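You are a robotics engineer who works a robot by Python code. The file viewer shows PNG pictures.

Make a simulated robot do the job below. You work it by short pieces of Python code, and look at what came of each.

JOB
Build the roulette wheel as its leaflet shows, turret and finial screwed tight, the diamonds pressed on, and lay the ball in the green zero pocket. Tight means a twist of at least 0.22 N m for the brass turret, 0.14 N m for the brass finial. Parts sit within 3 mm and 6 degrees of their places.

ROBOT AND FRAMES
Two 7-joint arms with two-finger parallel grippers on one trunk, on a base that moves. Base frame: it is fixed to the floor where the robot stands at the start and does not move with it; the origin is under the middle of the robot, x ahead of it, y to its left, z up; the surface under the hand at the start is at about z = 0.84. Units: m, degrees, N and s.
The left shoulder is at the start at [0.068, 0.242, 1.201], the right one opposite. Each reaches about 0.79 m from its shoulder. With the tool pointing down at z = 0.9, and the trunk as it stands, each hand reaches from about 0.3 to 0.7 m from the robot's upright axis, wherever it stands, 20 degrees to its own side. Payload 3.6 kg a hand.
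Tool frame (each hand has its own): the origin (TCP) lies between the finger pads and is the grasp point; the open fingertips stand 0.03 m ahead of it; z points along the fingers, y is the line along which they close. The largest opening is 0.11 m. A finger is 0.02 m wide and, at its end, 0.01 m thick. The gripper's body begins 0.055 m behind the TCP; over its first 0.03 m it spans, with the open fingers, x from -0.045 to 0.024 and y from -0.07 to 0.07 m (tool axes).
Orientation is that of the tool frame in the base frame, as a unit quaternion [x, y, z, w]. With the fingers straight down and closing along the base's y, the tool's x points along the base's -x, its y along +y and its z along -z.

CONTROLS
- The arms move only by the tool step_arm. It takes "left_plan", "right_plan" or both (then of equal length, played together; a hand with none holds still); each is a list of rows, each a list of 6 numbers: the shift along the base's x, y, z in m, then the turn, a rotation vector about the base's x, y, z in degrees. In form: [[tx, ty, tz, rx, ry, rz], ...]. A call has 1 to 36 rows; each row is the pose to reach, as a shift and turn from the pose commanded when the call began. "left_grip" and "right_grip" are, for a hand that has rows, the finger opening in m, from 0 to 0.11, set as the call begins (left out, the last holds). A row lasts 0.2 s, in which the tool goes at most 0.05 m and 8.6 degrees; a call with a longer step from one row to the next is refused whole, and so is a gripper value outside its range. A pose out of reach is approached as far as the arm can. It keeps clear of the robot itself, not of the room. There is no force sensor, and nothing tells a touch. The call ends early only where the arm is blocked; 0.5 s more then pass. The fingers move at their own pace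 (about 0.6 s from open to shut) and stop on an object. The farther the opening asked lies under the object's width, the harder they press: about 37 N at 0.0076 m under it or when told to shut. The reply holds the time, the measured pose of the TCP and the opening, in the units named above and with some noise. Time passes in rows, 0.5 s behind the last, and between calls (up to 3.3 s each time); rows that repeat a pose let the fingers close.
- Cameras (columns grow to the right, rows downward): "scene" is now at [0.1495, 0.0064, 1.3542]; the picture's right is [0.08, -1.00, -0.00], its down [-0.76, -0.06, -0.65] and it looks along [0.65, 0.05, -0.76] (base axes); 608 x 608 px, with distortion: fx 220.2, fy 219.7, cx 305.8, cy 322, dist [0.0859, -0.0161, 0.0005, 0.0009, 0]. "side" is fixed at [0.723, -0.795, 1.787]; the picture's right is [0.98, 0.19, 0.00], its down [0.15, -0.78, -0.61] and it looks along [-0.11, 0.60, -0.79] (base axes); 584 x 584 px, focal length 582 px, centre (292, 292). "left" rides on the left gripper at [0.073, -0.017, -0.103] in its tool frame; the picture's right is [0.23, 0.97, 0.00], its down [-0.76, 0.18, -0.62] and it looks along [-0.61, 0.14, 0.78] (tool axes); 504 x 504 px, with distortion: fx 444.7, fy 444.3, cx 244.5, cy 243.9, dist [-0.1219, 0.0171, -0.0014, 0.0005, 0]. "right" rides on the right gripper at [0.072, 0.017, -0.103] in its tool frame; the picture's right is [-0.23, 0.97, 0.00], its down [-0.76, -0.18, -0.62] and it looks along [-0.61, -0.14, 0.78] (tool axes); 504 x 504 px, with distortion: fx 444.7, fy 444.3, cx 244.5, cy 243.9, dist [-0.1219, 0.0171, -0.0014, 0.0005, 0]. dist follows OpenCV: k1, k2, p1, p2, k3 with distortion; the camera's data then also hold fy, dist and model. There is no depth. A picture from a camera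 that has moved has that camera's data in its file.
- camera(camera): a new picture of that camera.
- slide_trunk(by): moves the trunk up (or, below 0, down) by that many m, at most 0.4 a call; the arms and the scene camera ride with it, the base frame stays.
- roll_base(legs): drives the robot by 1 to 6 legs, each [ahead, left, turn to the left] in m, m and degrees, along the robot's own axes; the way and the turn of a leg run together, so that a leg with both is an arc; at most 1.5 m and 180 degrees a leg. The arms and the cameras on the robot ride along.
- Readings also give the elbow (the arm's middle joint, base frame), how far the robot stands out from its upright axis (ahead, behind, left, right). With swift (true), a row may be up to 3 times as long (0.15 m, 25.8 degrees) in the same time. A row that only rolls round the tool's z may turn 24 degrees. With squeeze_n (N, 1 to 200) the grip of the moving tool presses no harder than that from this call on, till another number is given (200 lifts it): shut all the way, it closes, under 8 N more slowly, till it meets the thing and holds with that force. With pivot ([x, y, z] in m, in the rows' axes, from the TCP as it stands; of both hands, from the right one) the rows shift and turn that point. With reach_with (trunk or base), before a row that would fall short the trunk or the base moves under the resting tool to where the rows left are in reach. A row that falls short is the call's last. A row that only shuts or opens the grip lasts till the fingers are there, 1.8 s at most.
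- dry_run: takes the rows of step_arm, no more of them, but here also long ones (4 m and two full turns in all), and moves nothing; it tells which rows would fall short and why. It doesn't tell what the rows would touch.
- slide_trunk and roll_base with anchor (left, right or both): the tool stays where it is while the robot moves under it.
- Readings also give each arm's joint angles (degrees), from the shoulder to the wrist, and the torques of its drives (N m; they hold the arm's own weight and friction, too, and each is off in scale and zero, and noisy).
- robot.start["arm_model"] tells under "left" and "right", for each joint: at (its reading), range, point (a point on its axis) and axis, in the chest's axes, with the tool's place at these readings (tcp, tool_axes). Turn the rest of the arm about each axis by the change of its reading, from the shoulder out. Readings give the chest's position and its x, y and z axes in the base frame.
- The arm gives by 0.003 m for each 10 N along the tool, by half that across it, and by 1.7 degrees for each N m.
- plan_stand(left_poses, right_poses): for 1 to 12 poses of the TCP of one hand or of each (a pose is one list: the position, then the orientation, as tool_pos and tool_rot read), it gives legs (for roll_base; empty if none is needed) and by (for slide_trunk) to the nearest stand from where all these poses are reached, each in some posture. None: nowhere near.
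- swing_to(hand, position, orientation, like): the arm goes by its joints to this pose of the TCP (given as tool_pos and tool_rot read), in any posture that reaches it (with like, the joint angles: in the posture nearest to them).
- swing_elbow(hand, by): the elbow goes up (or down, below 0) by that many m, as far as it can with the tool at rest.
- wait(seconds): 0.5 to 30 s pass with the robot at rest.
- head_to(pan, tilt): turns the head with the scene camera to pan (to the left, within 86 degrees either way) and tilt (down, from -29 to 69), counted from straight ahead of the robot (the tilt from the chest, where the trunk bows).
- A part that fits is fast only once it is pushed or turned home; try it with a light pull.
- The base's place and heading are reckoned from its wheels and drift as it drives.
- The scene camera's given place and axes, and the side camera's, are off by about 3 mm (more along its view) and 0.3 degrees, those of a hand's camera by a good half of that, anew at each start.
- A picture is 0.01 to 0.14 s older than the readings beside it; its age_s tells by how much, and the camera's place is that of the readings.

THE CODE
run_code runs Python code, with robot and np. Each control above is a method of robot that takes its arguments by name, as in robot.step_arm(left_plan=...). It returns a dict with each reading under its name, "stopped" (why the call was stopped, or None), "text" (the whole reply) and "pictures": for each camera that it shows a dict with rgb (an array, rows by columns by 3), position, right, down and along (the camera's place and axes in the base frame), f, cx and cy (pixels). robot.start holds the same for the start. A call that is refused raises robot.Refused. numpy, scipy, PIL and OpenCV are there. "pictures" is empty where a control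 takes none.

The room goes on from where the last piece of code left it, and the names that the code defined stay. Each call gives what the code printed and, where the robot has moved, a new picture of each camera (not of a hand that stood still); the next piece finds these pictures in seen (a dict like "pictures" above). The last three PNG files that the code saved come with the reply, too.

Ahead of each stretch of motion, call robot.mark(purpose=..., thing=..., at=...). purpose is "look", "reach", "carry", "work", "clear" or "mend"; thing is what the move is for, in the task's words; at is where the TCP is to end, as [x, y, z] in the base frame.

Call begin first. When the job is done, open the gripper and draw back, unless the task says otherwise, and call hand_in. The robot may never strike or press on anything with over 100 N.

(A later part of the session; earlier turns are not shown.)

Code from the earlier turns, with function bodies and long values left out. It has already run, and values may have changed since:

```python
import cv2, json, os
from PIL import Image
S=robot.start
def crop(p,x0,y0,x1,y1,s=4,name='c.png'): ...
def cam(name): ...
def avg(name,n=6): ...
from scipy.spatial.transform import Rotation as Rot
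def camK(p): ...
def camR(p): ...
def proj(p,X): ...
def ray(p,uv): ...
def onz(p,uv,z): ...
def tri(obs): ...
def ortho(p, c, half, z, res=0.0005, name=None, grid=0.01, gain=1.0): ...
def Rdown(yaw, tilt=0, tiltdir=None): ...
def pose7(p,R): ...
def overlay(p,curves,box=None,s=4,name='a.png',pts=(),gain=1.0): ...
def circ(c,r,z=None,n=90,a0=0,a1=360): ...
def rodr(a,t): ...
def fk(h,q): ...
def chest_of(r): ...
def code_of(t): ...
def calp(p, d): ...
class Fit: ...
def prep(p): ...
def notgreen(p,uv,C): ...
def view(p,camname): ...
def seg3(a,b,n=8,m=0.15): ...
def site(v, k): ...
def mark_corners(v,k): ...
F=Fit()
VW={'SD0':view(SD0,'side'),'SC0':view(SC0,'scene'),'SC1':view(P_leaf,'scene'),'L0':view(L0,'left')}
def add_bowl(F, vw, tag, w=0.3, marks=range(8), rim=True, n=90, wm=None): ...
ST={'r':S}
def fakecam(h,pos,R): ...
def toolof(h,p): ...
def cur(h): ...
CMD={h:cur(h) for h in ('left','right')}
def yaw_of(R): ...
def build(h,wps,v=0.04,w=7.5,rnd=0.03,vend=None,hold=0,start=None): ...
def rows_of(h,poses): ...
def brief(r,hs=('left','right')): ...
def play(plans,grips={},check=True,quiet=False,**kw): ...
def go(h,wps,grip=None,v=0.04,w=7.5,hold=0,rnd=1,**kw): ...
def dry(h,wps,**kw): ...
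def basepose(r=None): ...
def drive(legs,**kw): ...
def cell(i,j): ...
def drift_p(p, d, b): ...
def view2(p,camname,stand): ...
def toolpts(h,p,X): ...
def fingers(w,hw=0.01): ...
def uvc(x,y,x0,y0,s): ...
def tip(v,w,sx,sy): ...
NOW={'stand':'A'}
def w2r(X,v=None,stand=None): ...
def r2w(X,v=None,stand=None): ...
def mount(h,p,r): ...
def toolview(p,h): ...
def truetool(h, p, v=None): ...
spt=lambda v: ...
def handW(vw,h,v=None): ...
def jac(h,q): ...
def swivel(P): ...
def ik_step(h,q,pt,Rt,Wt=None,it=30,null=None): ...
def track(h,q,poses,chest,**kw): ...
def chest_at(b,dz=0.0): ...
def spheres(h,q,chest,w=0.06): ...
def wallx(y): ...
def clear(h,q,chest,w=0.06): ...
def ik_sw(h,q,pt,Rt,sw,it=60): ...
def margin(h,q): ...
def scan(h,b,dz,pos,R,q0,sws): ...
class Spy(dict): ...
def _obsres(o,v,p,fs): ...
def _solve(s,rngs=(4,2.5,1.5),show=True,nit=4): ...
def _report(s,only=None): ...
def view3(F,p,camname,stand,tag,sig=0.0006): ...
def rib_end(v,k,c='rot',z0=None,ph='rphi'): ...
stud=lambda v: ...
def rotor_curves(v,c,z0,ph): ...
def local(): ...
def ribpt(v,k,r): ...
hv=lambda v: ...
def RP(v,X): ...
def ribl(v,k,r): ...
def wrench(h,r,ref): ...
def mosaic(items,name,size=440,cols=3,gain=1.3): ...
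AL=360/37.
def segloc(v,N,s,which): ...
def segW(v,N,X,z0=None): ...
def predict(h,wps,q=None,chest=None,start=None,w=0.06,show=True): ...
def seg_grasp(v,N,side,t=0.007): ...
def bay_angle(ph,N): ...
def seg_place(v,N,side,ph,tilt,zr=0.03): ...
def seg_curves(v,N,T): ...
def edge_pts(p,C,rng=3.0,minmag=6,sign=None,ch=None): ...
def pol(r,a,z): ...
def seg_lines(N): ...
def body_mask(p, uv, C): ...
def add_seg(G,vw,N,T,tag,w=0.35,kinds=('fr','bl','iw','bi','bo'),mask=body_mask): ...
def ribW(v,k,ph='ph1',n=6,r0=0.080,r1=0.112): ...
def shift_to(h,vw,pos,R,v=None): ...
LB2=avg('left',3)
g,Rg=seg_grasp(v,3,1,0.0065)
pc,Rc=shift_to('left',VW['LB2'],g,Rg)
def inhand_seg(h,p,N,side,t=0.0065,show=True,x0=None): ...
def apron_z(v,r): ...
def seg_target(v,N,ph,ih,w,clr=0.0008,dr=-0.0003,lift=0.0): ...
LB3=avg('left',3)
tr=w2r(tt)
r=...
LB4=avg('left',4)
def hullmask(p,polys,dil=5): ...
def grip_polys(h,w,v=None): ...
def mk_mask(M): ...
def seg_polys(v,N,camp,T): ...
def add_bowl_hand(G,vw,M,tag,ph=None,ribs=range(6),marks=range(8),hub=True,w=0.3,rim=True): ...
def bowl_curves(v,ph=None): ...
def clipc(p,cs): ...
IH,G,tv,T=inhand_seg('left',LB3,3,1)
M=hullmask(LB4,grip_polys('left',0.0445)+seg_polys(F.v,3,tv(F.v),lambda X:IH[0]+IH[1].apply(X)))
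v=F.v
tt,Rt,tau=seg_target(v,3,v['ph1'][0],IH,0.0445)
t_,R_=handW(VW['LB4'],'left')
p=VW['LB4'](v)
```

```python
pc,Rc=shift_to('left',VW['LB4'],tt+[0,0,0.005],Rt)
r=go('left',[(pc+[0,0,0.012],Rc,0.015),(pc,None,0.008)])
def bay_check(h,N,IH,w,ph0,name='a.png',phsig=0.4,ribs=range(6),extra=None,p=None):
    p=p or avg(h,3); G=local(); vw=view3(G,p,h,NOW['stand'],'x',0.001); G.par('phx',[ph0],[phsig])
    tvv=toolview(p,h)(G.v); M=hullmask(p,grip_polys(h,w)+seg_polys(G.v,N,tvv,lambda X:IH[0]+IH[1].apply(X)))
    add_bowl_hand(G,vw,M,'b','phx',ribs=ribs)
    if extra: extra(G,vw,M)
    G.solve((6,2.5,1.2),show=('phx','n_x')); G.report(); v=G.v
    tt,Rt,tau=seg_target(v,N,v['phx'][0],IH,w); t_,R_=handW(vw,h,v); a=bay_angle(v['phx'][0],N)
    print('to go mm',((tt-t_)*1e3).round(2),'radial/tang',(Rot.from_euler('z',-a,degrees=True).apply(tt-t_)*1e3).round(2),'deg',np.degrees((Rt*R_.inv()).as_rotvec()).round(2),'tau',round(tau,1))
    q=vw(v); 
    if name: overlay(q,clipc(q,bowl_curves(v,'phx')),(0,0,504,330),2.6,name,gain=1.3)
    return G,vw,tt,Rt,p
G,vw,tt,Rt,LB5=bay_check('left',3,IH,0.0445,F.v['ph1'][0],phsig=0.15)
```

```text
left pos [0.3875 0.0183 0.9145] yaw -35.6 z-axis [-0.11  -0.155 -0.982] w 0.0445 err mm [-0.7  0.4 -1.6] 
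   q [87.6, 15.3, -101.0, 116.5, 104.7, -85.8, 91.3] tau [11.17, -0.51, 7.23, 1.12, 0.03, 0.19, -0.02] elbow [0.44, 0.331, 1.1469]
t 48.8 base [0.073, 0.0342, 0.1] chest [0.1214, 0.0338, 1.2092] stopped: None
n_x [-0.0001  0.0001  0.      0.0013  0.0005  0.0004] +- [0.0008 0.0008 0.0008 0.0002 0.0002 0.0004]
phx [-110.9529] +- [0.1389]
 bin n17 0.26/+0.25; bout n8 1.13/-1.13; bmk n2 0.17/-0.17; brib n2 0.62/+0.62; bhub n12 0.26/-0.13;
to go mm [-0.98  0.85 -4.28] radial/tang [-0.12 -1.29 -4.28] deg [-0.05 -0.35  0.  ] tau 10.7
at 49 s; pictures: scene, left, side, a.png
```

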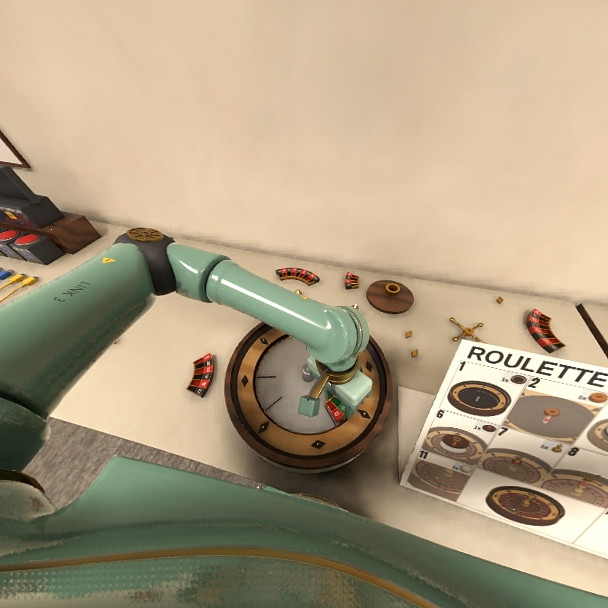

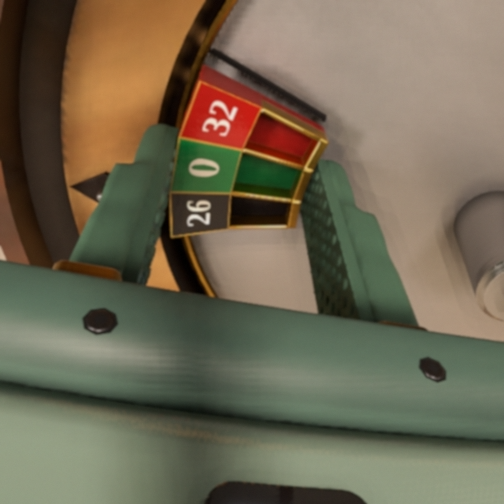

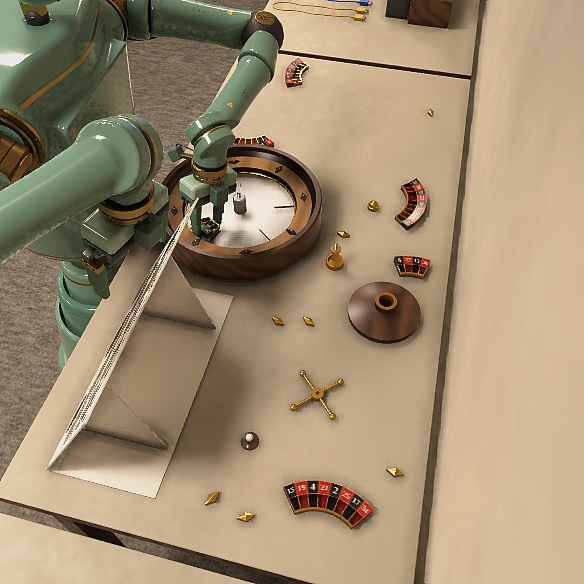

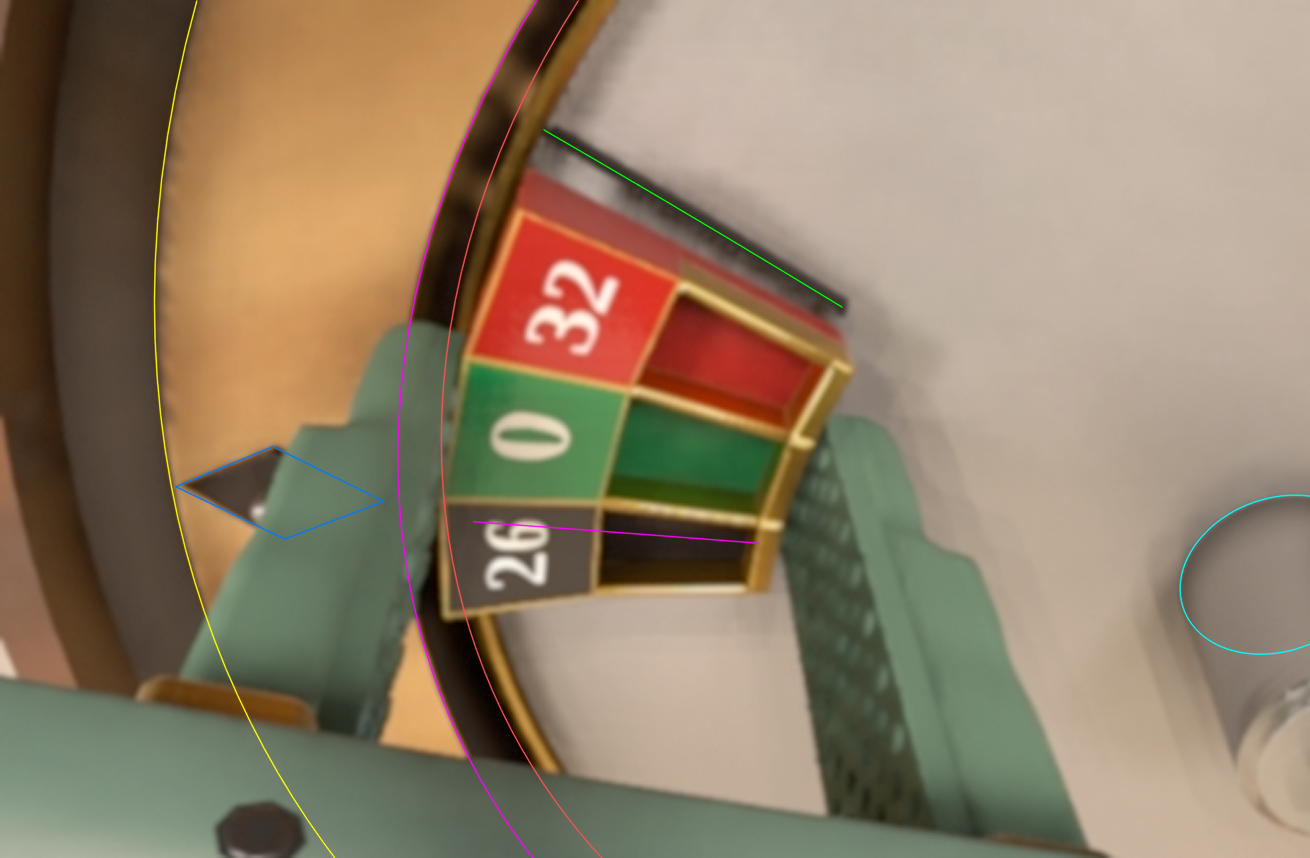

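```python
ref=ST['r']
pc,Rc=shift_to('left',vw,tt,Rt,G.v)
r=go('left',[(pc+[0,0,0.0035],Rc,0.002),(pc+[0,0,-0.0003],None,0.002)])
print('force',wrench('left',r,ref))
G,vw,tt,Rt,LB6=bay_check('left',3,IH,0.0445,F.v['ph1'][0],phsig=0.15)
IH2,_,_,_=inhand_seg('left',LB6,3,1)
```

```text
left pos [0.3866 0.0189 0.913 ] yaw -35.7 z-axis [-0.101 -0.151 -0.983] w 0.0445 err mm [-0.6  0.1  1.5] 
   q [87.3, 15.4, -101.4, 116.7, 103.7, -85.7, 91.6] tau [10.49, -0.45, 7.4, 1.09, 0.07, 0.21, -0.07] elbow [0.4429, 0.3307, 1.1473]
t 49.9 base [0.073, 0.0342, 0.1] chest [0.1214, 0.0339, 1.2092] stopped: None
force [0.2 0.3 0.5]
n_x [-0.0001  0.      0.0001  0.0013  0.0009  0.0003] +- [0.0008 0.0008 0.0008 0.0002 0.0002 0.0004]
phx [-110.9307] +- [0.15]
 bin n14 0.34/+0.30; bout n11 0.94/-0.94; bmk n3 0.26/-0.26; bhub n12 0.12/-0.02;
to go mm [-0.59 -0.51 -0.92] radial/tang [ 0.76 -0.19 -0.92] deg [-0.13 -0.02  0.  ] tau 10.7
in hand mm [ 0.45 -0.54  0.71] deg [ 0.23 -0.03 -0.17] sd [0.62 0.17 1.09] [0.89 0.99 0.52]
 ihiw n7 2.58/+2.58; ihbi n3 0.20/+0.20; ihbo n8 0.70/+0.70; ihfr n10 0.14/+0.10; ihbl n8 0.17/-0.11;
at 50 s; pictures: scene, left, side, a.png
```

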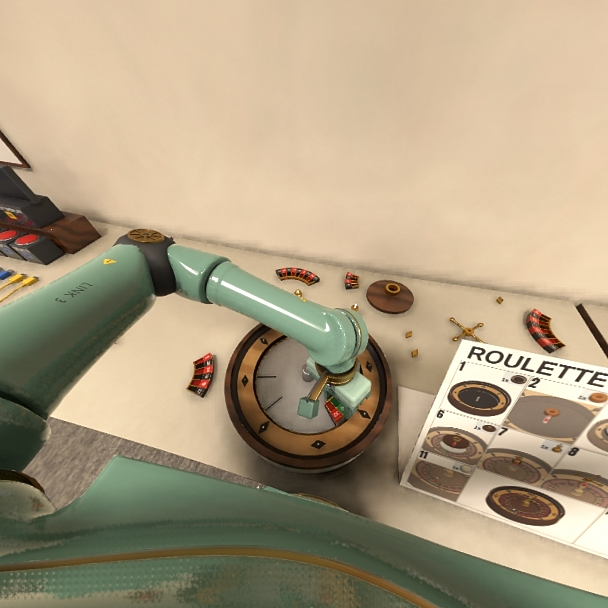

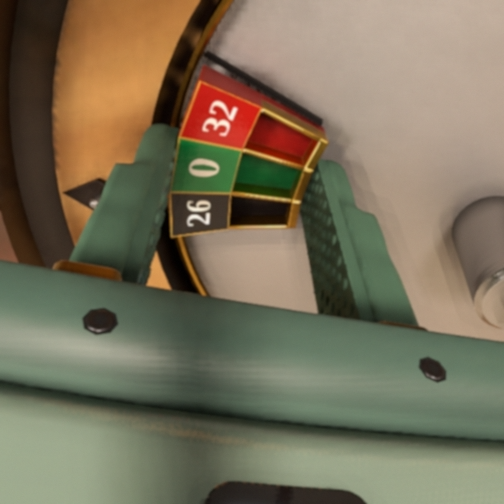

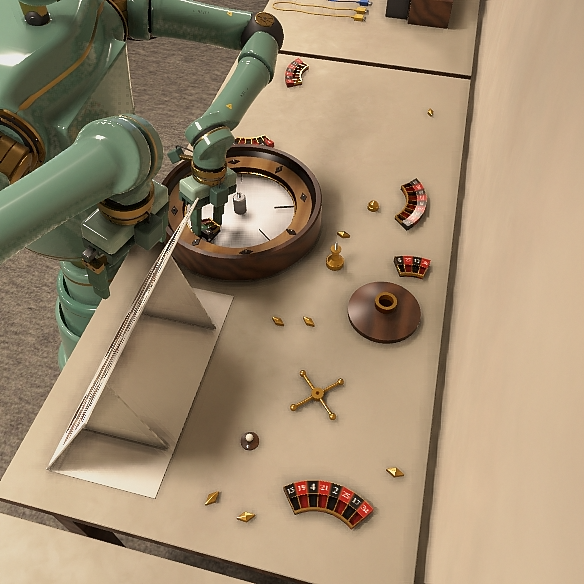

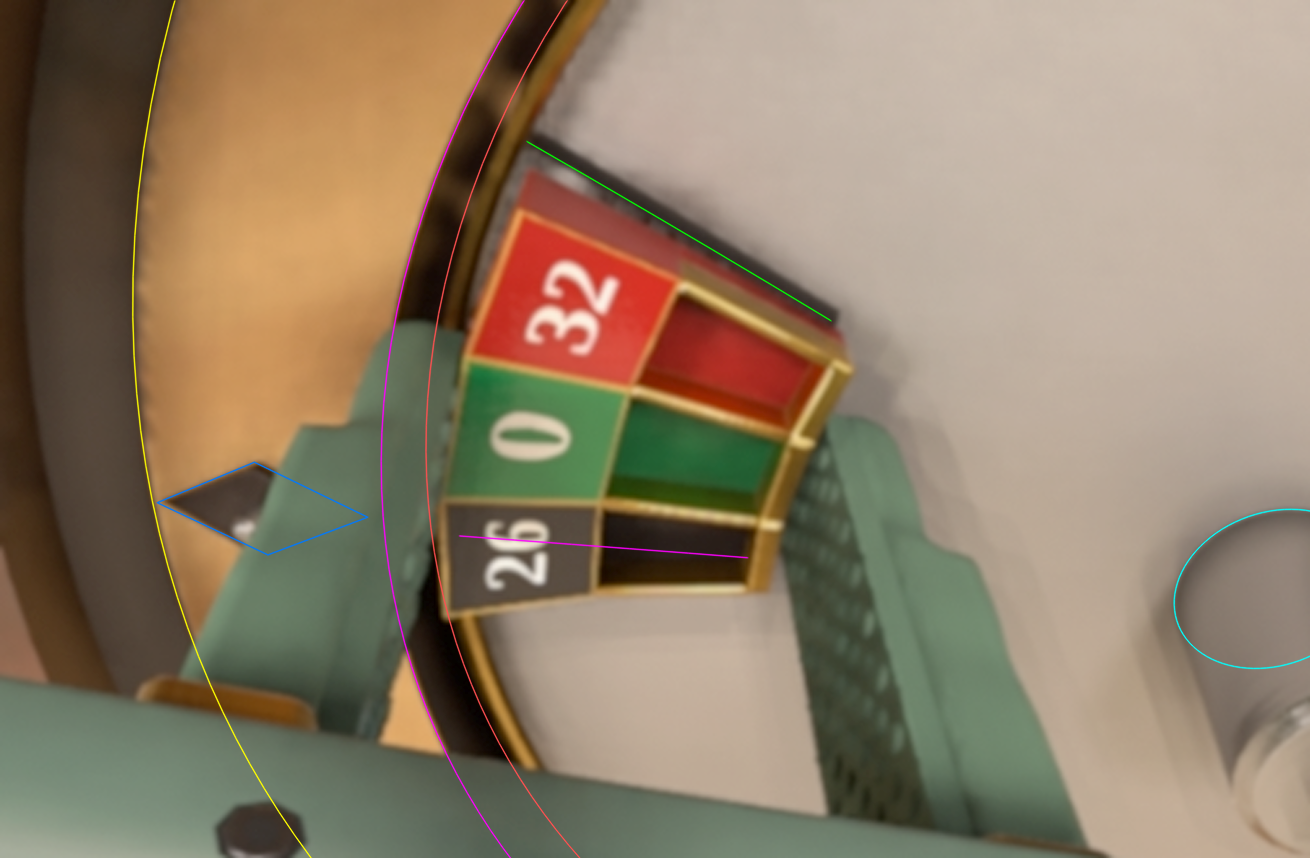

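```python
pc,Rc=shift_to('left',vw,tt+[0,0,-0.0005],Rt,G.v)
r=play({'left':[(pc,Rc)]},quiet=True); print('force',wrench('left',r,ref))
robot.mark(purpose="clear", thing="pocket segment with the zero", at=list(pc+[0,0,0.035]))
up=Rc.apply([0,0,-1])
r=play({'left':[(pc,Rc)]*2+[(pc+up*0.003,Rc),(pc+up*0.012,Rc),(pc+up*0.026,Rc),(pc+up*0.035,Rc)]},{'left':0.051})
LB7=avg('left',3)
Image.fromarray(cv2.resize(LB7['rgb'][:300,60:420],None,fx=3.5,fy=3.5,interpolation=cv2.INTER_CUBIC)).save('a.png')
```

```text
force [1.5 2.  4.1]
left pos [0.3899 0.023  0.9426] yaw -35.5 z-axis [-0.102 -0.154 -0.983] w 0.0506 err mm [-0.3 -0.7 -1.9] 
   q [91.7, 16.5, -99.4, 118.7, 109.0, -86.8, 92.1] tau [11.24, -0.72, 7.55, 0.25, 0.15, 0.06, -0.05] elbow [0.4443, 0.3362, 1.1692]
t 52.2 base [0.073, 0.0342, 0.1] chest [0.1214, 0.0338, 1.2092] stopped: None
at 52 s; pictures: scene, left, side, a.png
```

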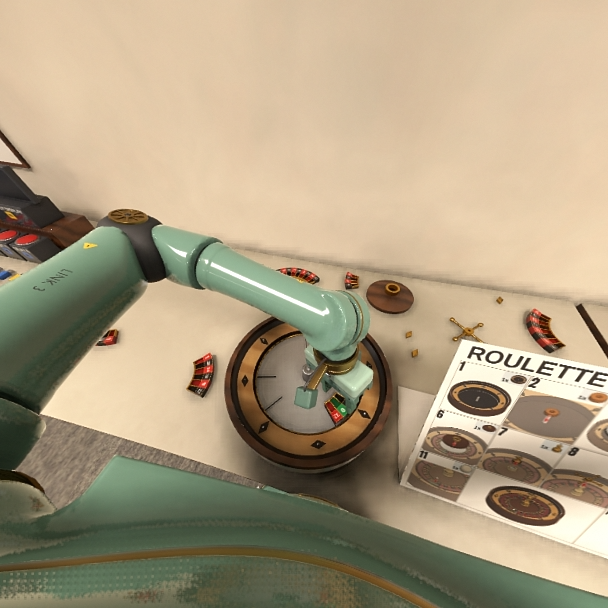

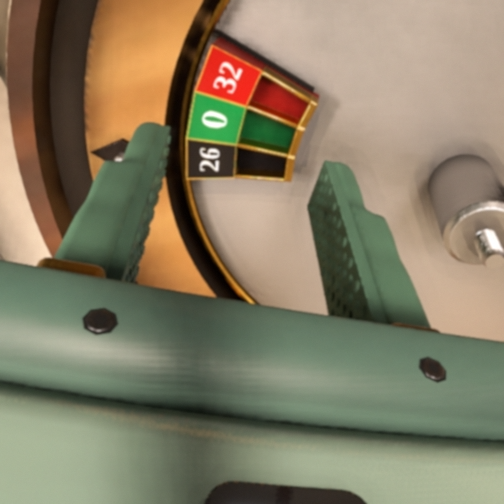

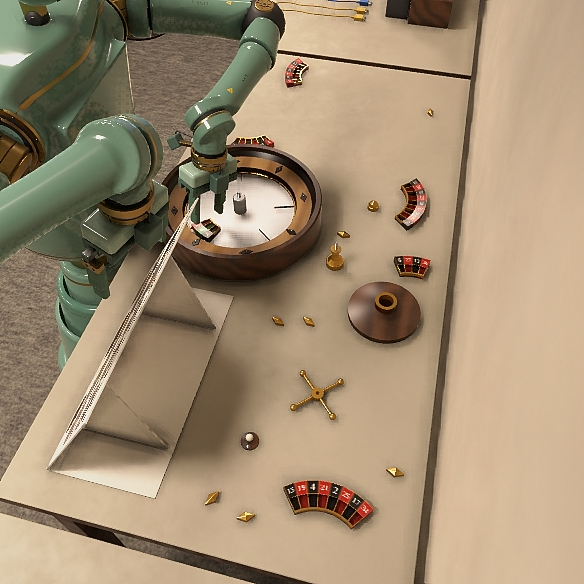

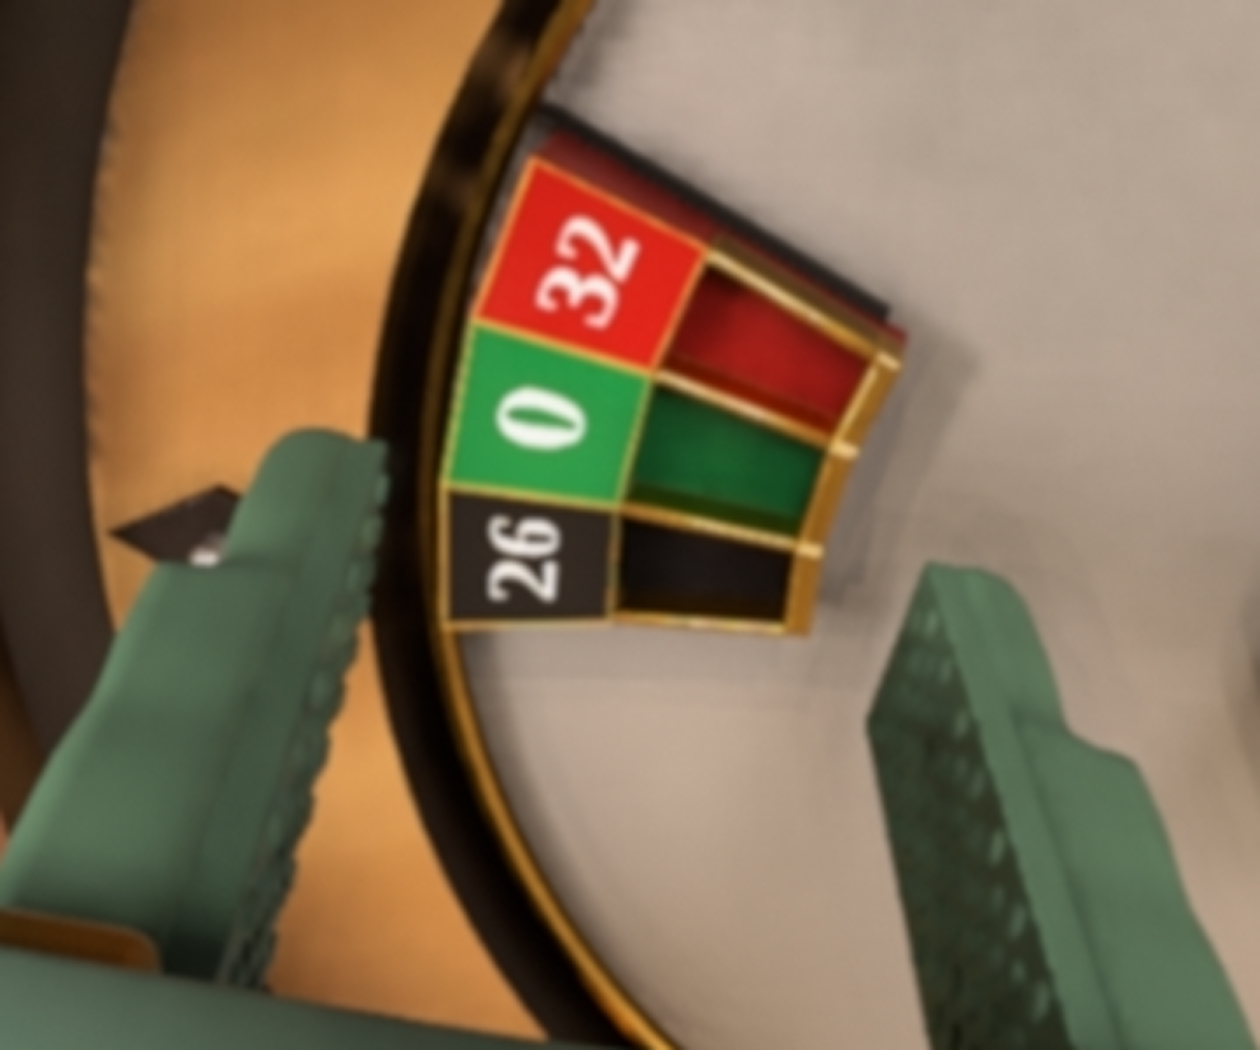

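```python
def seatT(N,ph):
    def T(v,X):
        s=v['s%d'%N]; c=np.array([0.096*np.sinc(N*AL/360),0,0.0]); Y=Rot.from_rotvec(s[3:]).apply(X-c)+c+s[:3]
        return Rot.from_euler('z',bay_angle(v[ph][0],N),degrees=True).apply(Y)+np.r_[v['B'],v['zr'][0]+v['hub'][1]]
    return T
def seat_check(h,p,Ns,w,ph0,name='a.png',phsig=0.3,others=(),ribs=range(6),box=(0,0,504,330),x0={}):
    G=local(); vw=view3(G,p,h,NOW['stand'],'x',0.001); G.par('phx',[ph0],[phsig]); q=vw(G.v); polys=grip_polys(h,w); Mg=hullmask(p,polys,3)
    for N in list(Ns)+list(others):
        G.par('s%d'%N,x0.get(N,np.zeros(6)),[0.003,0.003,0.002,0.04,0.04,0.04],mean=np.zeros(6),free=N in Ns); T=seatT(N,'phx'); polys=polys+seg_polys(G.v,N,q,lambda X:T(G.v,X))
        if N in Ns: add_seg(G,vw,N,T,'s%d'%N,mask=mk_mask(Mg))
    add_bowl_hand(G,vw,hullmask(p,polys,6),'b','phx',ribs=ribs)
    G.solve((6,3,1.5,1.2),show=('phx','n_x')); v=G.v
    for N in Ns: print('S%d rad,tang,up mm'%N,(v['s%d'%N][:3]*1e3).round(2),'deg',np.degrees(v['s%d'%N][3:]).round(2),'sd',(G.sd['s%d'%N][:3]*1e3).round(2),np.degrees(G.sd['s%d'%N][3:]).round(2))
    G.report(); q=vw(v); cs=bowl_curves(v,'phx')
    for N in Ns: T=seatT(N,'phx'); cs+=seg_curves(v,N,lambda X:T(v,X))[:2]+seg_curves(v,N,lambda X:T(v,X))[5:]
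    if name: overlay(q,clipc(q,cs),box,1310/(box[2]-box[0]),name,gain=1.3)
    return G,vw
G,vw=seat_check('left',LB7,[3],0.0506,F.v['ph1'][0],box=(60,0,420,300))
```

```text
n_x [-0.0001  0.0002  0.0001  0.0016  0.0007 -0.    ] +- [0.0008 0.0008 0.0008 0.0002 0.0003 0.0006]
phx [-110.9278] +- [0.2941]
S3 rad,tang,up mm [-2.19  0.25  0.67] deg [-0.52 -0.76 -0.07] sd [0.42 0.94 1.44] [1.69 1.55 0.68]
 s3bi n9 0.35/-0.35; s3bo n9 0.32/+0.32; s3fr n10 0.12/+0.09; s3bl n8 0.17/-0.06; bin n30 0.09/+0.02; bout n2 0.93/-0.93; bhub n13 0.36/+0.03;
at 52 s; pictures: a.png
```

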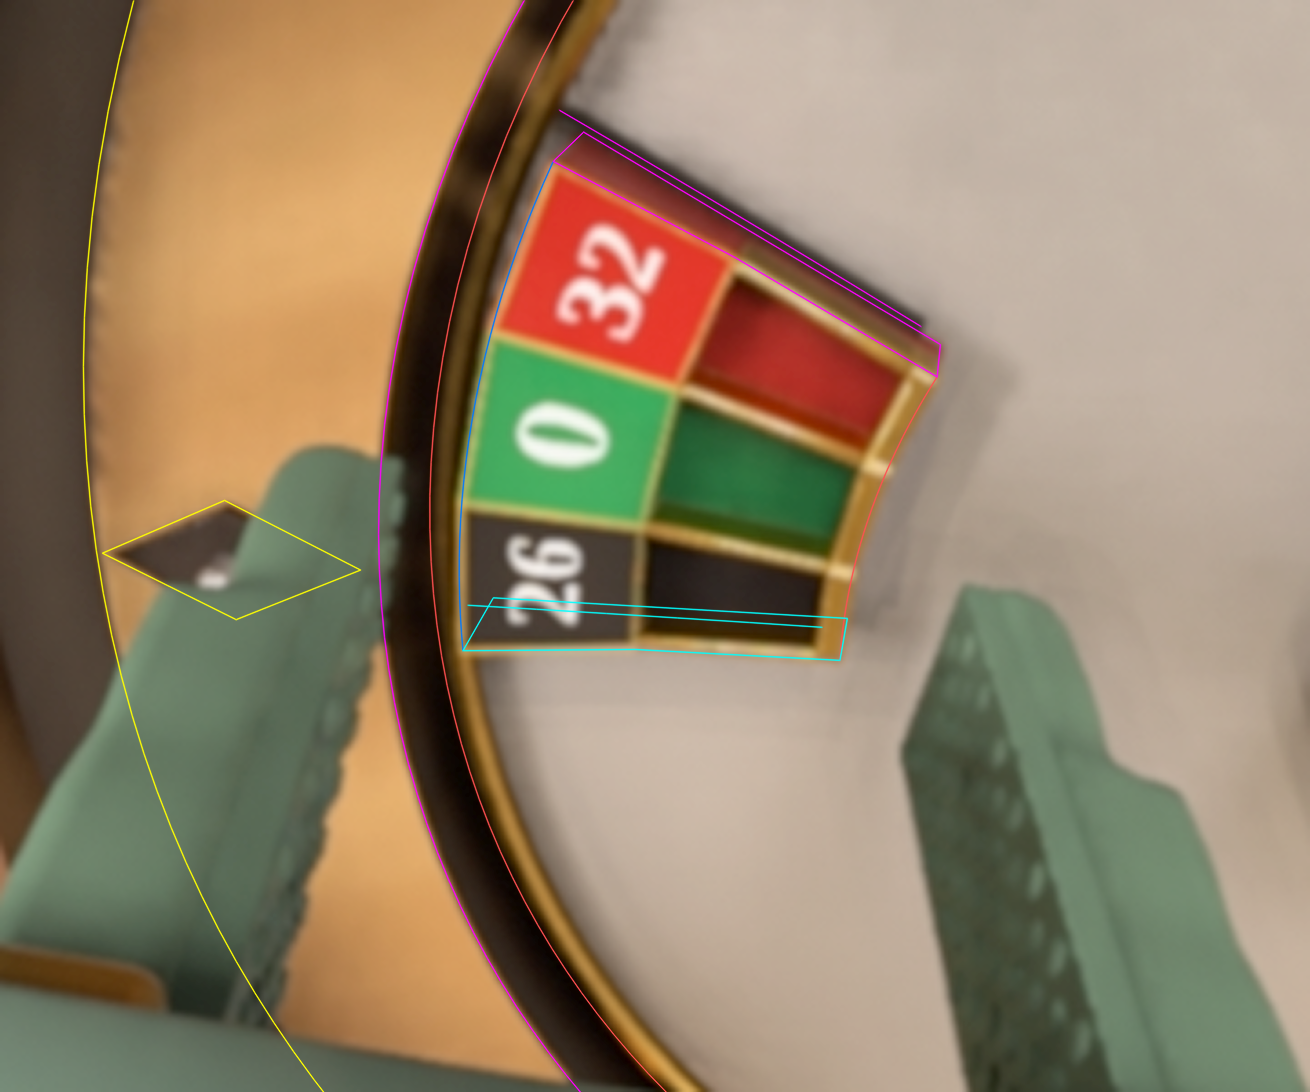

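```python
def push_pose(v,N,ph,side,w,rad,tau,zt=0.0072):
    """tool pose with the inner finger's tip edge at radius rad, zt over the plate; and the outer finger's room over the apron"""
    a=bay_angle(ph,N); Rt=Rdown(a+90*side,tau,a); er=pol(1,a,0); s_in=-np.sign(Rt.apply([0,1,0])@er)
    tipw=np.r_[v['B'],v['zr'][0]+v['hub'][1]+zt]+er*rad; tt=tipw-Rt.apply([0,s_in*w/2,0.0301])
    fp=np.array([[x,-s_in*(w/2+y),0.0301] for x in (-0.0097,0,0.0097) for y in np.linspace(0,0.011,23)]); X=tt+Rt.apply(fp); rr=np.hypot(*(X[:,:2]-v['B']).T); k=rr>v['ap_in'][0]-0.0005
    return tt,Rt,(X[k,2]-apron_z(v,rr[k])).min(),rr.max()
v=G.v; ph=v['phx'][0]
a0=push_pose(v,3,ph,1,0.0506,0.0685,12,0.0075); a1=push_pose(v,3,ph,1,0.0506,0.0743,12,0.0078); print(a0[2:],a1[2:])
p0_,Rc=shift_to('left',vw,a0[0],a0[1],v); p1_,_=shift_to('left',vw,a1[0],a1[1],v)
robot.mark(purpose="mend", thing="pocket segment with the zero", at=list(p1_))
ref=ST['r']
r=go('left',[(p0_+[0,0,0.006],Rc,0.014),(p0_,None,0.005),(p1_,None,0.002)])
print('force',wrench('left',r,ref))
G2,vw2=seat_check('left',avg('left',3),[3],0.0506,ph,box=(60,0,420,300),phsig=0.15)
t_,R_=handW(vw2,'left',G2.v); print('miss',Rot.from_euler('z',-bay_angle(ph,3),degrees=True).apply(a1[0]-t_)*1e3)
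```

```text
(np.float64(0.0033576192977257113), np.float64(0.12911876222295848)) (np.float64(0.0024196688474794614), np.float64(0.134903075975195))
left pos [0.3823 0.0164 0.9144] yaw -35.8 z-axis [-0.115 -0.168 -0.979] w 0.0507 err mm [-0.9  0.  -0.1] 
   q [87.5, 15.4, -101.3, 117.3, 103.7, -84.7, 91.6] tau [11.18, -2.0, 7.99, 1.02, 0.18, 0.39, -0.02] elbow [0.4424, 0.3275, 1.1474]
t 54.1 base [0.073, 0.0343, 0.1] chest [0.1215, 0.0341, 1.2092] stopped: None
force [ 1.1  2.1 -0.6]
n_x [-0.      0.0002  0.      0.0018  0.0001  0.0005] +- [0.0008 0.0008 0.0008 0.0002 0.0003 0.0004]
phx [-110.9295] +- [0.1492]
S3 rad,tang,up mm [0.72 0.07 1.31] deg [-0.3  -0.66 -0.47] sd [0.28 0.74 0.87] [1.38 1.19 0.52]
 s3iw n5 0.19/+0.19; s3bi n9 0.46/-0.46; s3bo n9 0.33/+0.33; s3fr n10 0.14/+0.02; s3bl n8 0.20/+0.03; bin n21 0.10/+0.06; bout n5 1.00/-1.00; bhub n10 0.24/-0.14;
miss [ 1.2463  1.6877 -1.5503]
at 54 s; pictures: scene, left, side, a.png
```

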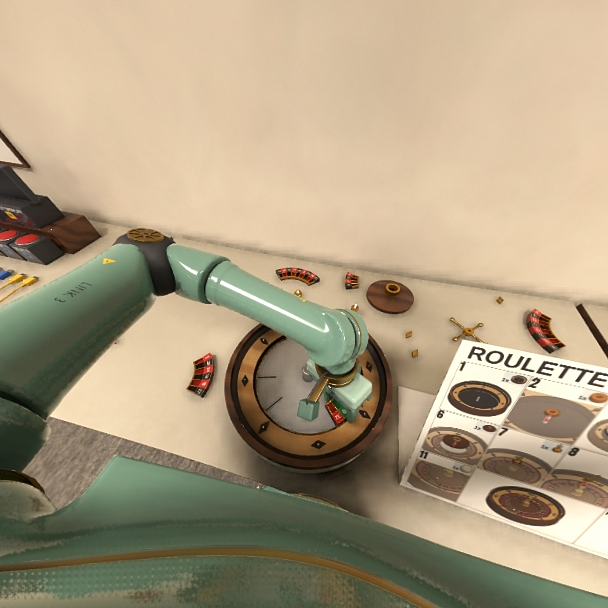

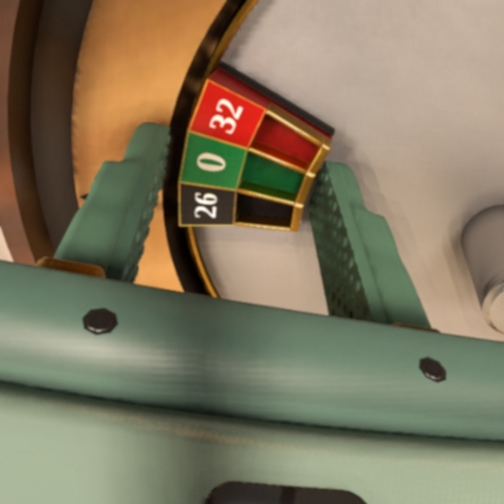

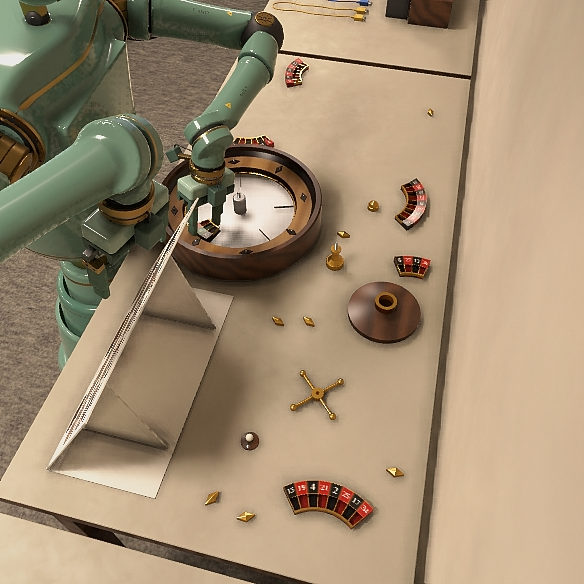

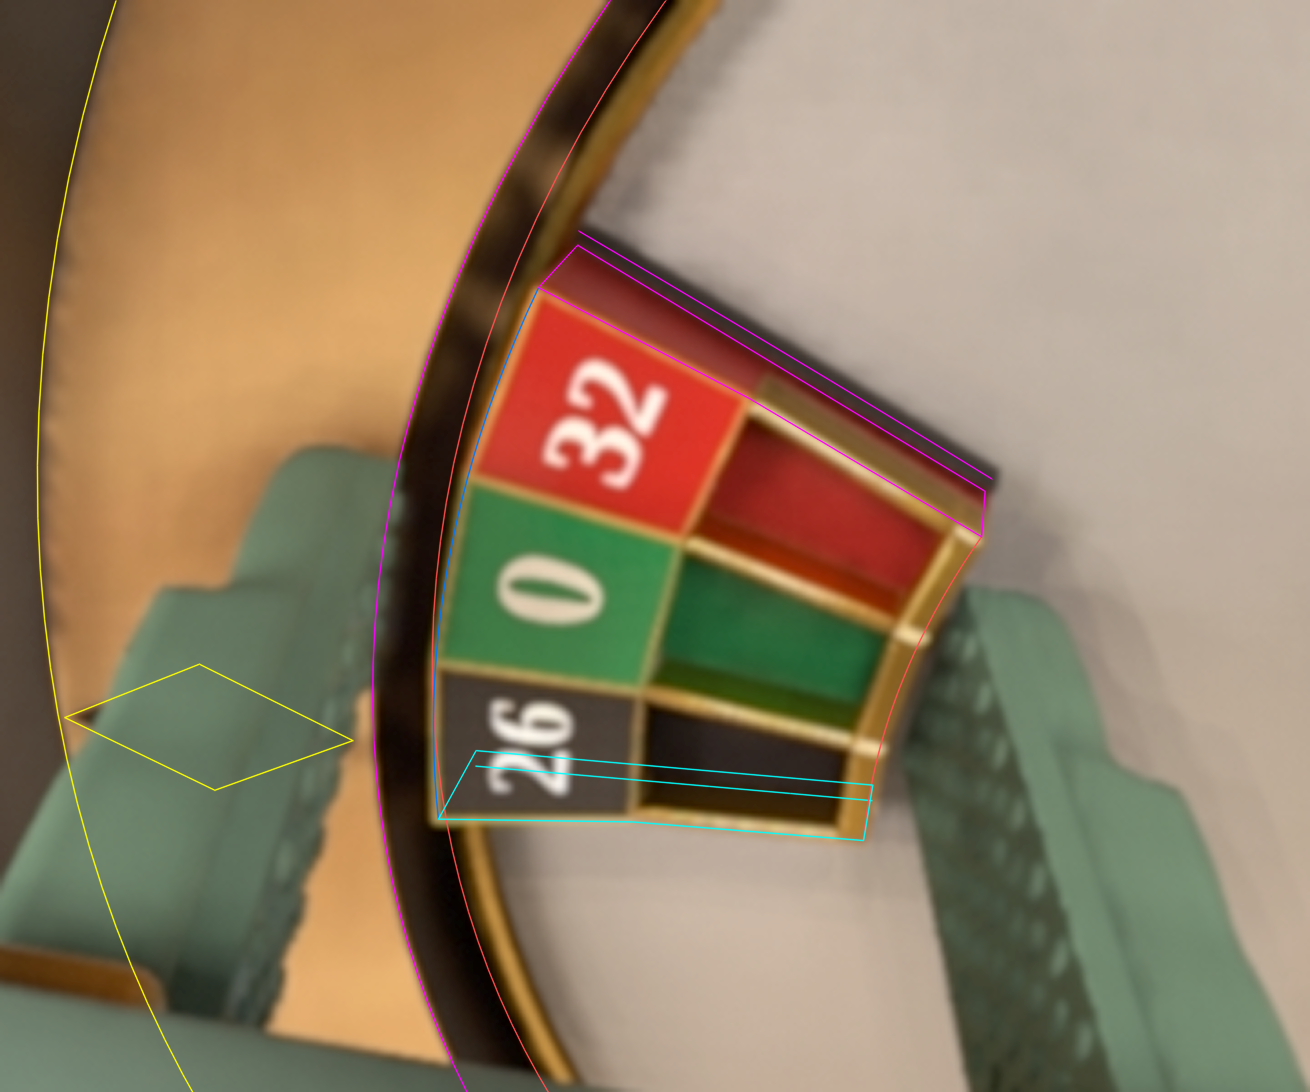

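```python
def ride(h,b1,dz=0.0,pose=None):
    """the hand's commanded pose after the base has gone to b1"""
    b0=basepose(); Rz=Rot.from_euler('z',b1[2]-b0[2],degrees=True); p,R=pose or CMD[h]
    return Rz.apply(p-[b0[0],b0[1],0])+[b1[0],b1[1],dz],Rz*R
def swing(h,q,sw):
    p,R,P,A=fk(h,q); s0=swivel(P)
    for s in np.linspace(s0,sw,8)[1:]: q,e=ik_sw(h,q,p,R,s)
    return q
v=F.v; ph=-111.
for b,dz in (((0.08,-0.085,57),0.06),((0.085,-0.11,52),0.06)):
  for sw in (None,-65):
    print(b,dz,sw); ch=chest_at(b,dz); st=ride('right',b,dz); q=np.array(ST['r']['right_joint angles']); print(st[0],yaw_of(st[1]))
    g8,R8=seg_grasp(v,8,1); p8,Rp8=seg_place(v,8,1,ph,9); g4,R4=seg_grasp(v,4,-1); p4,Rp4=seg_place(v,4,-1,ph,11)
    q,st=predict('right',[([0.66,-0.2,1.15],Rdown(-60)),(g8+[0,0,0.12],Rdown(-170))],q,ch,st)
    if sw: q=swing('right',q,sw)
    q,st=predict('right',[(g8+[0,0,0.06],R8),(g8,R8),(g8+[0,0,0.1],R8),([0.64,-0.12,1.0],Rdown(-140)),([0.5,0.08,1.0],Rdown(-100)),(p8+[0,0,0.06],Rp8),(p8,Rp8),(p8+[0,0,0.08],Rp8),([0.6,0.08,1.0],Rdown(-40)),(g4+[0,0,0.07],R4),(g4,R4),(g4+[0,0,0.1],R4),(p4+[0,0,0.07],Rp4),(p4,Rp4)],q,ch,st)
```

```text
w 0.12
   [0.5  0.08 1.  ] q [ 124.   56. -137.  130. -115.   73.   26.] err 0.008 marg 0 j3 sw -65 leaf 0.014 upper wall 0.154 low 0.13
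   [0.347 0.089 0.97 ] q [ 108.   36. -126.  137. -121.   65.   49.] err 0.000 marg 7 j4 sw -65 leaf 0.110 upper wall 0.199 low 0.18
   [0.347 0.089 0.91 ] q [  99.   34. -130.  131. -130.   61.   52.] err 0.000 marg 8 j4 sw -64 leaf 0.096 upper wall 0.228 low 0.12
   [0.347 0.089 0.99 ] q [ 111.   37. -125.  139. -117.   66.   47.] err 0.000 marg 5 j4 sw -65 leaf 0.101 upper wall 0.226 low 0.14
   [0.6  0.08 1.  ] q [ 131.   60. -147.  115. -104.   69.  -57.] err 0.000 marg 0 j3 sw -63 leaf 0.117 upper wall 0.198 low 0.21
   [0.825 0.02  0.946] q [ 109.   59. -141.   60.  -80.   69. -154.] err 0.000 marg 0 j3 sw -55 leaf 0.103 upper wall 0.024 low 0.16
   [0.825 0.02  0.876] q [  93.   54. -136.   50.  -72.   62. -157.] err 0.000 marg 8 j3 sw -49 leaf 0.087 upper wall 0.024 low 0.09
   [0.825 0.02  0.976] q [ 115.   60. -143.   63.  -83.   73. -154.] err 0.000 marg 4 j3 sw -57 leaf 0.093 upper wall 0.024 low 0.12
   [0.389 0.167 0.98 ] q [ 115.   34. -130.  127. -117.   56.  -77.] err 0.000 marg 1 j3 sw -59 leaf 0.111 upper wall 0.047 low 0.19
   [0.389 0.167 0.91 ] q [ 104.   31. -133.  121. -128.   51.  -71.] err 0.000 marg 14 j3 sw -59 leaf 0.105 upper wall 0.237 low 0.12
(0.08, -0.085, 57) 0.06 -65
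[0.5652 0.0016 1.2502] 37.090299323832674
   [ 0.66 -0.2   1.15] q [ 125.  118.  -90.  120. -161.  161. -132.] err 0.026 marg 0 j6 sw -122 leaf 0.065 upper wall 0.157 low 0.21
   [ 0.724 -0.489  0.996] q [ 133.  133.  -96.   69. -164.  125.  -62.] err 0.000 marg 0 j5 sw -128 leaf -0.017 upper wall 0.018 low 0.15
   [ 0.724 -0.489  0.936] q [  90.  122. -121.   64.  -87.   69.  -23.] err 0.000 marg 23 j2 sw -63 leaf 0.101 upper wall 0.018 low 0.15
   [ 0.724 -0.489  0.876] q [ 105.  118. -138.   56.  -84.   64.  -24.] err 0.000 marg 9 j3 sw -61 leaf 0.075 upper wall 0.021 low 0.09
   [ 0.724 -0.489  0.976] q [  82.  124. -112.   68.  -87.   73.  -23.] err 0.000 marg 17 j3 sw -63 leaf 0.087 upper wall 0.021 low 0.12
   [ 0.64 -0.12  1.  ] q [  68.  108.  -82.  125. -118.   81.   13.] err 0.000 marg 19 j4 sw -77 leaf 0.113 upper wall 0.026 low 0.19
   [0.5  0.08 1.  ] q [  73.   64.  -77.  130. -139.  109.    7.] err 0.000 marg 11 j4 sw -95 leaf 0.077 upper wall 0.154 low 0.20
   [0.347 0.089 0.97 ] q [  66.   45.  -81.  137. -145.  108.   21.] err 0.000 marg 7 j4 sw -102 leaf 0.042 upper wall 0.197 low 0.14
   [0.347 0.089 0.91 ] q [  59.   44.  -86.  131. -151.  101.   20.] err 0.000 marg 8 j4 sw -102 leaf 0.028 upper wall 0.229 low 0.11
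   [0.347 0.089 0.99 ] q [  68.   45.  -80.  139. -143.  110.   21.] err 0.000 marg 5 j4 sw -102 leaf 0.033 upper wall 0.224 low 0.12
   [0.6  0.08 1.  ] q [  83.   70.  -87.  115. -129.  100.  -69.] err 0.000 marg 6 j4 sw -90 leaf 0.054 upper wall 0.192 low 0.16
   [0.825 0.02  0.946] q [  82.   65.  -91.   60. -113.   87. -156.] err 0.000 marg 16 j7 sw -84 leaf 0.084 upper wall 0.024 low 0.16
   [0.825 0.02  0.876] q [  73.   59.  -90.   50. -108.   77. -157.] err 0.000 marg 15 j7 sw -80 leaf 0.068 upper wall 0.024 low 0.09
   [0.825 0.02  0.976] q [  86.   67.  -92.   63. -115.   92. -157.] err 0.000 marg 15 j7 sw -86 leaf 0.075 upper wall 0.024 low 0.12
   [0.389 0.167 0.98 ] q [  82.   44.  -92.  127. -138.   91.  -98.] err 0.000 marg 17 j4 sw -91 leaf 0.070 upper wall 0.047 low 0.19
   [0.389 0.167 0.91 ] q [  74.   42.  -96.  121. -144.   83.  -97.] err 0.000 marg 19 j4 sw -91 leaf 0.051 upper wall 0.218 low 0.12
(0.085, -0.11, 52) 0.06 None
[ 0.5759 -0.066   1.2502] 32.09029932383267
   [ 0.66 -0.2   1.15] q [ 145.  108. -111.  120. -163.  164. -127.] err 0.000 marg 0 j6 sw -121 leaf 0.069 upper wall 0.157 low 0.21
   [ 0.724 -0.489  0.996] q [ 138.  130. -104.   79. -164.  128.  -55.] err 0.000 marg 0 j5 sw -127 leaf -0.021 upper wall 0.018 low 0.14
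   [ 0.724 -0.489  0.936] q [ 145.  133. -112.   74. -164.  118.  -39.] err 0.000 marg 0 j5 sw -129 leaf -0.039 upper wall 0.018 low 0.11
   [ 0.724 -0.489  0.876] q [ 153.  135. -118.   67. -164.  109.  -38.] err 0.000 marg 0 j5 sw -132 leaf -0.045 upper wall 0.021 low 0.09
   [ 0.724 -0.489  0.976] q [ 139.  131. -107.   77. -162.  123.  -39.] err 0.000 marg 1 j5 sw -126 leaf -0.040 upper wall 0.021 low 0.10
   [ 0.64 -0.12  1.  ] q [ 144.   98. -147.  123. -132.  102.    8.] err 0.023 marg 0 j3 sw -94 leaf -0.041 upper wall 0.026 low 0.12
   [0.5  0.08 1.  ] q [ 120.   43. -132.  122. -109.   70.   25.] err 0.000 marg 0 j3 sw -61 leaf 0.095 upper wall 0.154 low 0.22
   [0.347 0.089 0.97 ] q [ 108.   27. -123.  128. -113.   64.   42.] err 0.000 marg 16 j4 sw -64 leaf 0.112 upper wall 0.210 low 0.18
   [0.347 0.089 0.91 ] q [ 100.   24. -127.  122. -121.   60.   45.] err 0.000 marg 18 j4 sw -63 leaf 0.097 upper wall 0.242 low 0.12
   [0.347 0.089 0.99 ] q [ 110.   27. -121.  129. -110.   65.   41.] err 0.000 marg 15 j4 sw -64 leaf 0.103 upper wall 0.239 low 0.14
   [0.6  0.08 1.  ] q [ 123.   47. -139.  107.  -98.   67.  -57.] err 0.000 marg 8 j3 sw -58 leaf 0.118 upper wall 0.204 low 0.21
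   [0.825 0.02  0.946] q [ 102.   46. -135.   51.  -78.   72. -156.] err 0.000 marg 6 j3 sw -53 leaf 0.098 upper wall 0.024 low 0.16
   [0.825 0.02  0.876] q [  89.   41. -131.   38.  -72.   68. -160.] err 0.000 marg 12 j7 sw -50 leaf 0.077 upper wall 0.024 low 0.09
   [0.825 0.02  0.976] q [ 108.   48. -137.   54.  -80.   75. -155.] err 0.000 marg 10 j3 sw -54 leaf 0.087 upper wall 0.024 low 0.12
   [0.389 0.167 0.98 ] q [ 114.   23. -127.  117. -109.   54.  -83.] err 0.000 marg 8 j3 sw -57 leaf 0.108 upper wall 0.047 low 0.19
   [0.389 0.167 0.91 ] q [ 104.   20. -131.  111. -118.   49.  -78.] err 0.000 marg 16 j3 sw -56 leaf 0.106 upper wall 0.255 low 0.12
(0.085, -0.11, 52) 0.06 -65
[ 0.5759 -0.066   1.2502] 32.09029932383267
   [ 0.66 -0.2   1.15] q [ 145.  108. -111.  120. -163.  164. -127.] err 0.000 marg 0 j6 sw -121 leaf 0.069 upper wall 0.157 low 0.21
   [ 0.724 -0.489  0.996] q [ 138.  130. -104.   79. -164.  128.  -55.] err 0.000 marg 0 j5 sw -127 leaf -0.021 upper wall 0.018 low 0.14
   [ 0.724 -0.489  0.936] q [  81.  116. -114.   74.  -87.   65.  -12.] err 0.000 marg 28 j2 sw -61 leaf 0.110 upper wall 0.018 low 0.15
   [ 0.724 -0.489  0.876] q [  92.  109. -133.   67.  -78.   55.  -13.] err 0.000 marg 14 j3 sw -54 leaf 0.094 upper wall 0.021 low 0.09
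   [ 0.724 -0.489  0.976] q [  76.  119. -105.   77.  -89.   70.  -13.] err 0.000 marg 23 j3 sw -64 leaf 0.101 upper wall 0.021 low 0.12
   [ 0.64 -0.12  1.  ] q [  67.   94.  -75.  123. -123.   90.   15.] err 0.000 marg 21 j4 sw -84 leaf 0.101 upper wall 0.026 low 0.19
   [0.5  0.08 1.  ] q [  77.   52.  -80.  122. -140.  112.    4.] err 0.000 marg 17 j4 sw -97 leaf 0.071 upper wall 0.154 low 0.19
   [0.347 0.089 0.97 ] q [  69.   34.  -82.  128. -144.  110.   16.] err 0.000 marg 16 j4 sw -103 leaf 0.038 upper wall 0.203 low 0.14
   [0.347 0.089 0.91 ] q [  62.   34.  -86.  122. -149.  103.   15.] err 0.000 marg 15 j5 sw -104 leaf 0.023 upper wall 0.242 low 0.11
   [0.347 0.089 0.99 ] q [  71.   34.  -80.  129. -142.  112.   17.] err 0.000 marg 15 j4 sw -103 leaf 0.028 upper wall 0.236 low 0.12
   [0.6  0.08 1.  ] q [  87.   57.  -90.  107. -129.  100.  -69.] err 0.000 marg 16 j4 sw -90 leaf 0.050 upper wall 0.191 low 0.16
   [0.825 0.02  0.946] q [  86.   52.  -95.   51. -112.   88. -157.] err 0.000 marg 15 j7 sw -83 leaf 0.083 upper wall 0.024 low 0.16
   [0.825 0.02  0.876] q [  77.   44.  -93.   38. -108.   80. -160.] err 0.000 marg 12 j7 sw -81 leaf 0.061 upper wall 0.024 low 0.09
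   [0.825 0.02  0.976] q [  90.   53.  -96.   54. -114.   92. -157.] err 0.000 marg 14 j7 sw -84 leaf 0.070 upper wall 0.024 low 0.12
   [0.389 0.167 0.98 ] q [  85.   33.  -94.  117. -133.   89. -101.] err 0.000 marg 20 j7 sw -89 leaf 0.071 upper wall 0.047 low 0.19
   [0.389 0.167 0.91 ] q [  77.   31.  -98.  111. -139.   82. -100.] err 0.000 marg 25 j5 sw -90 leaf 0.051 upper wall 0.232 low 0.12
at 54 s; pictures: none, as the robot has not moved
```

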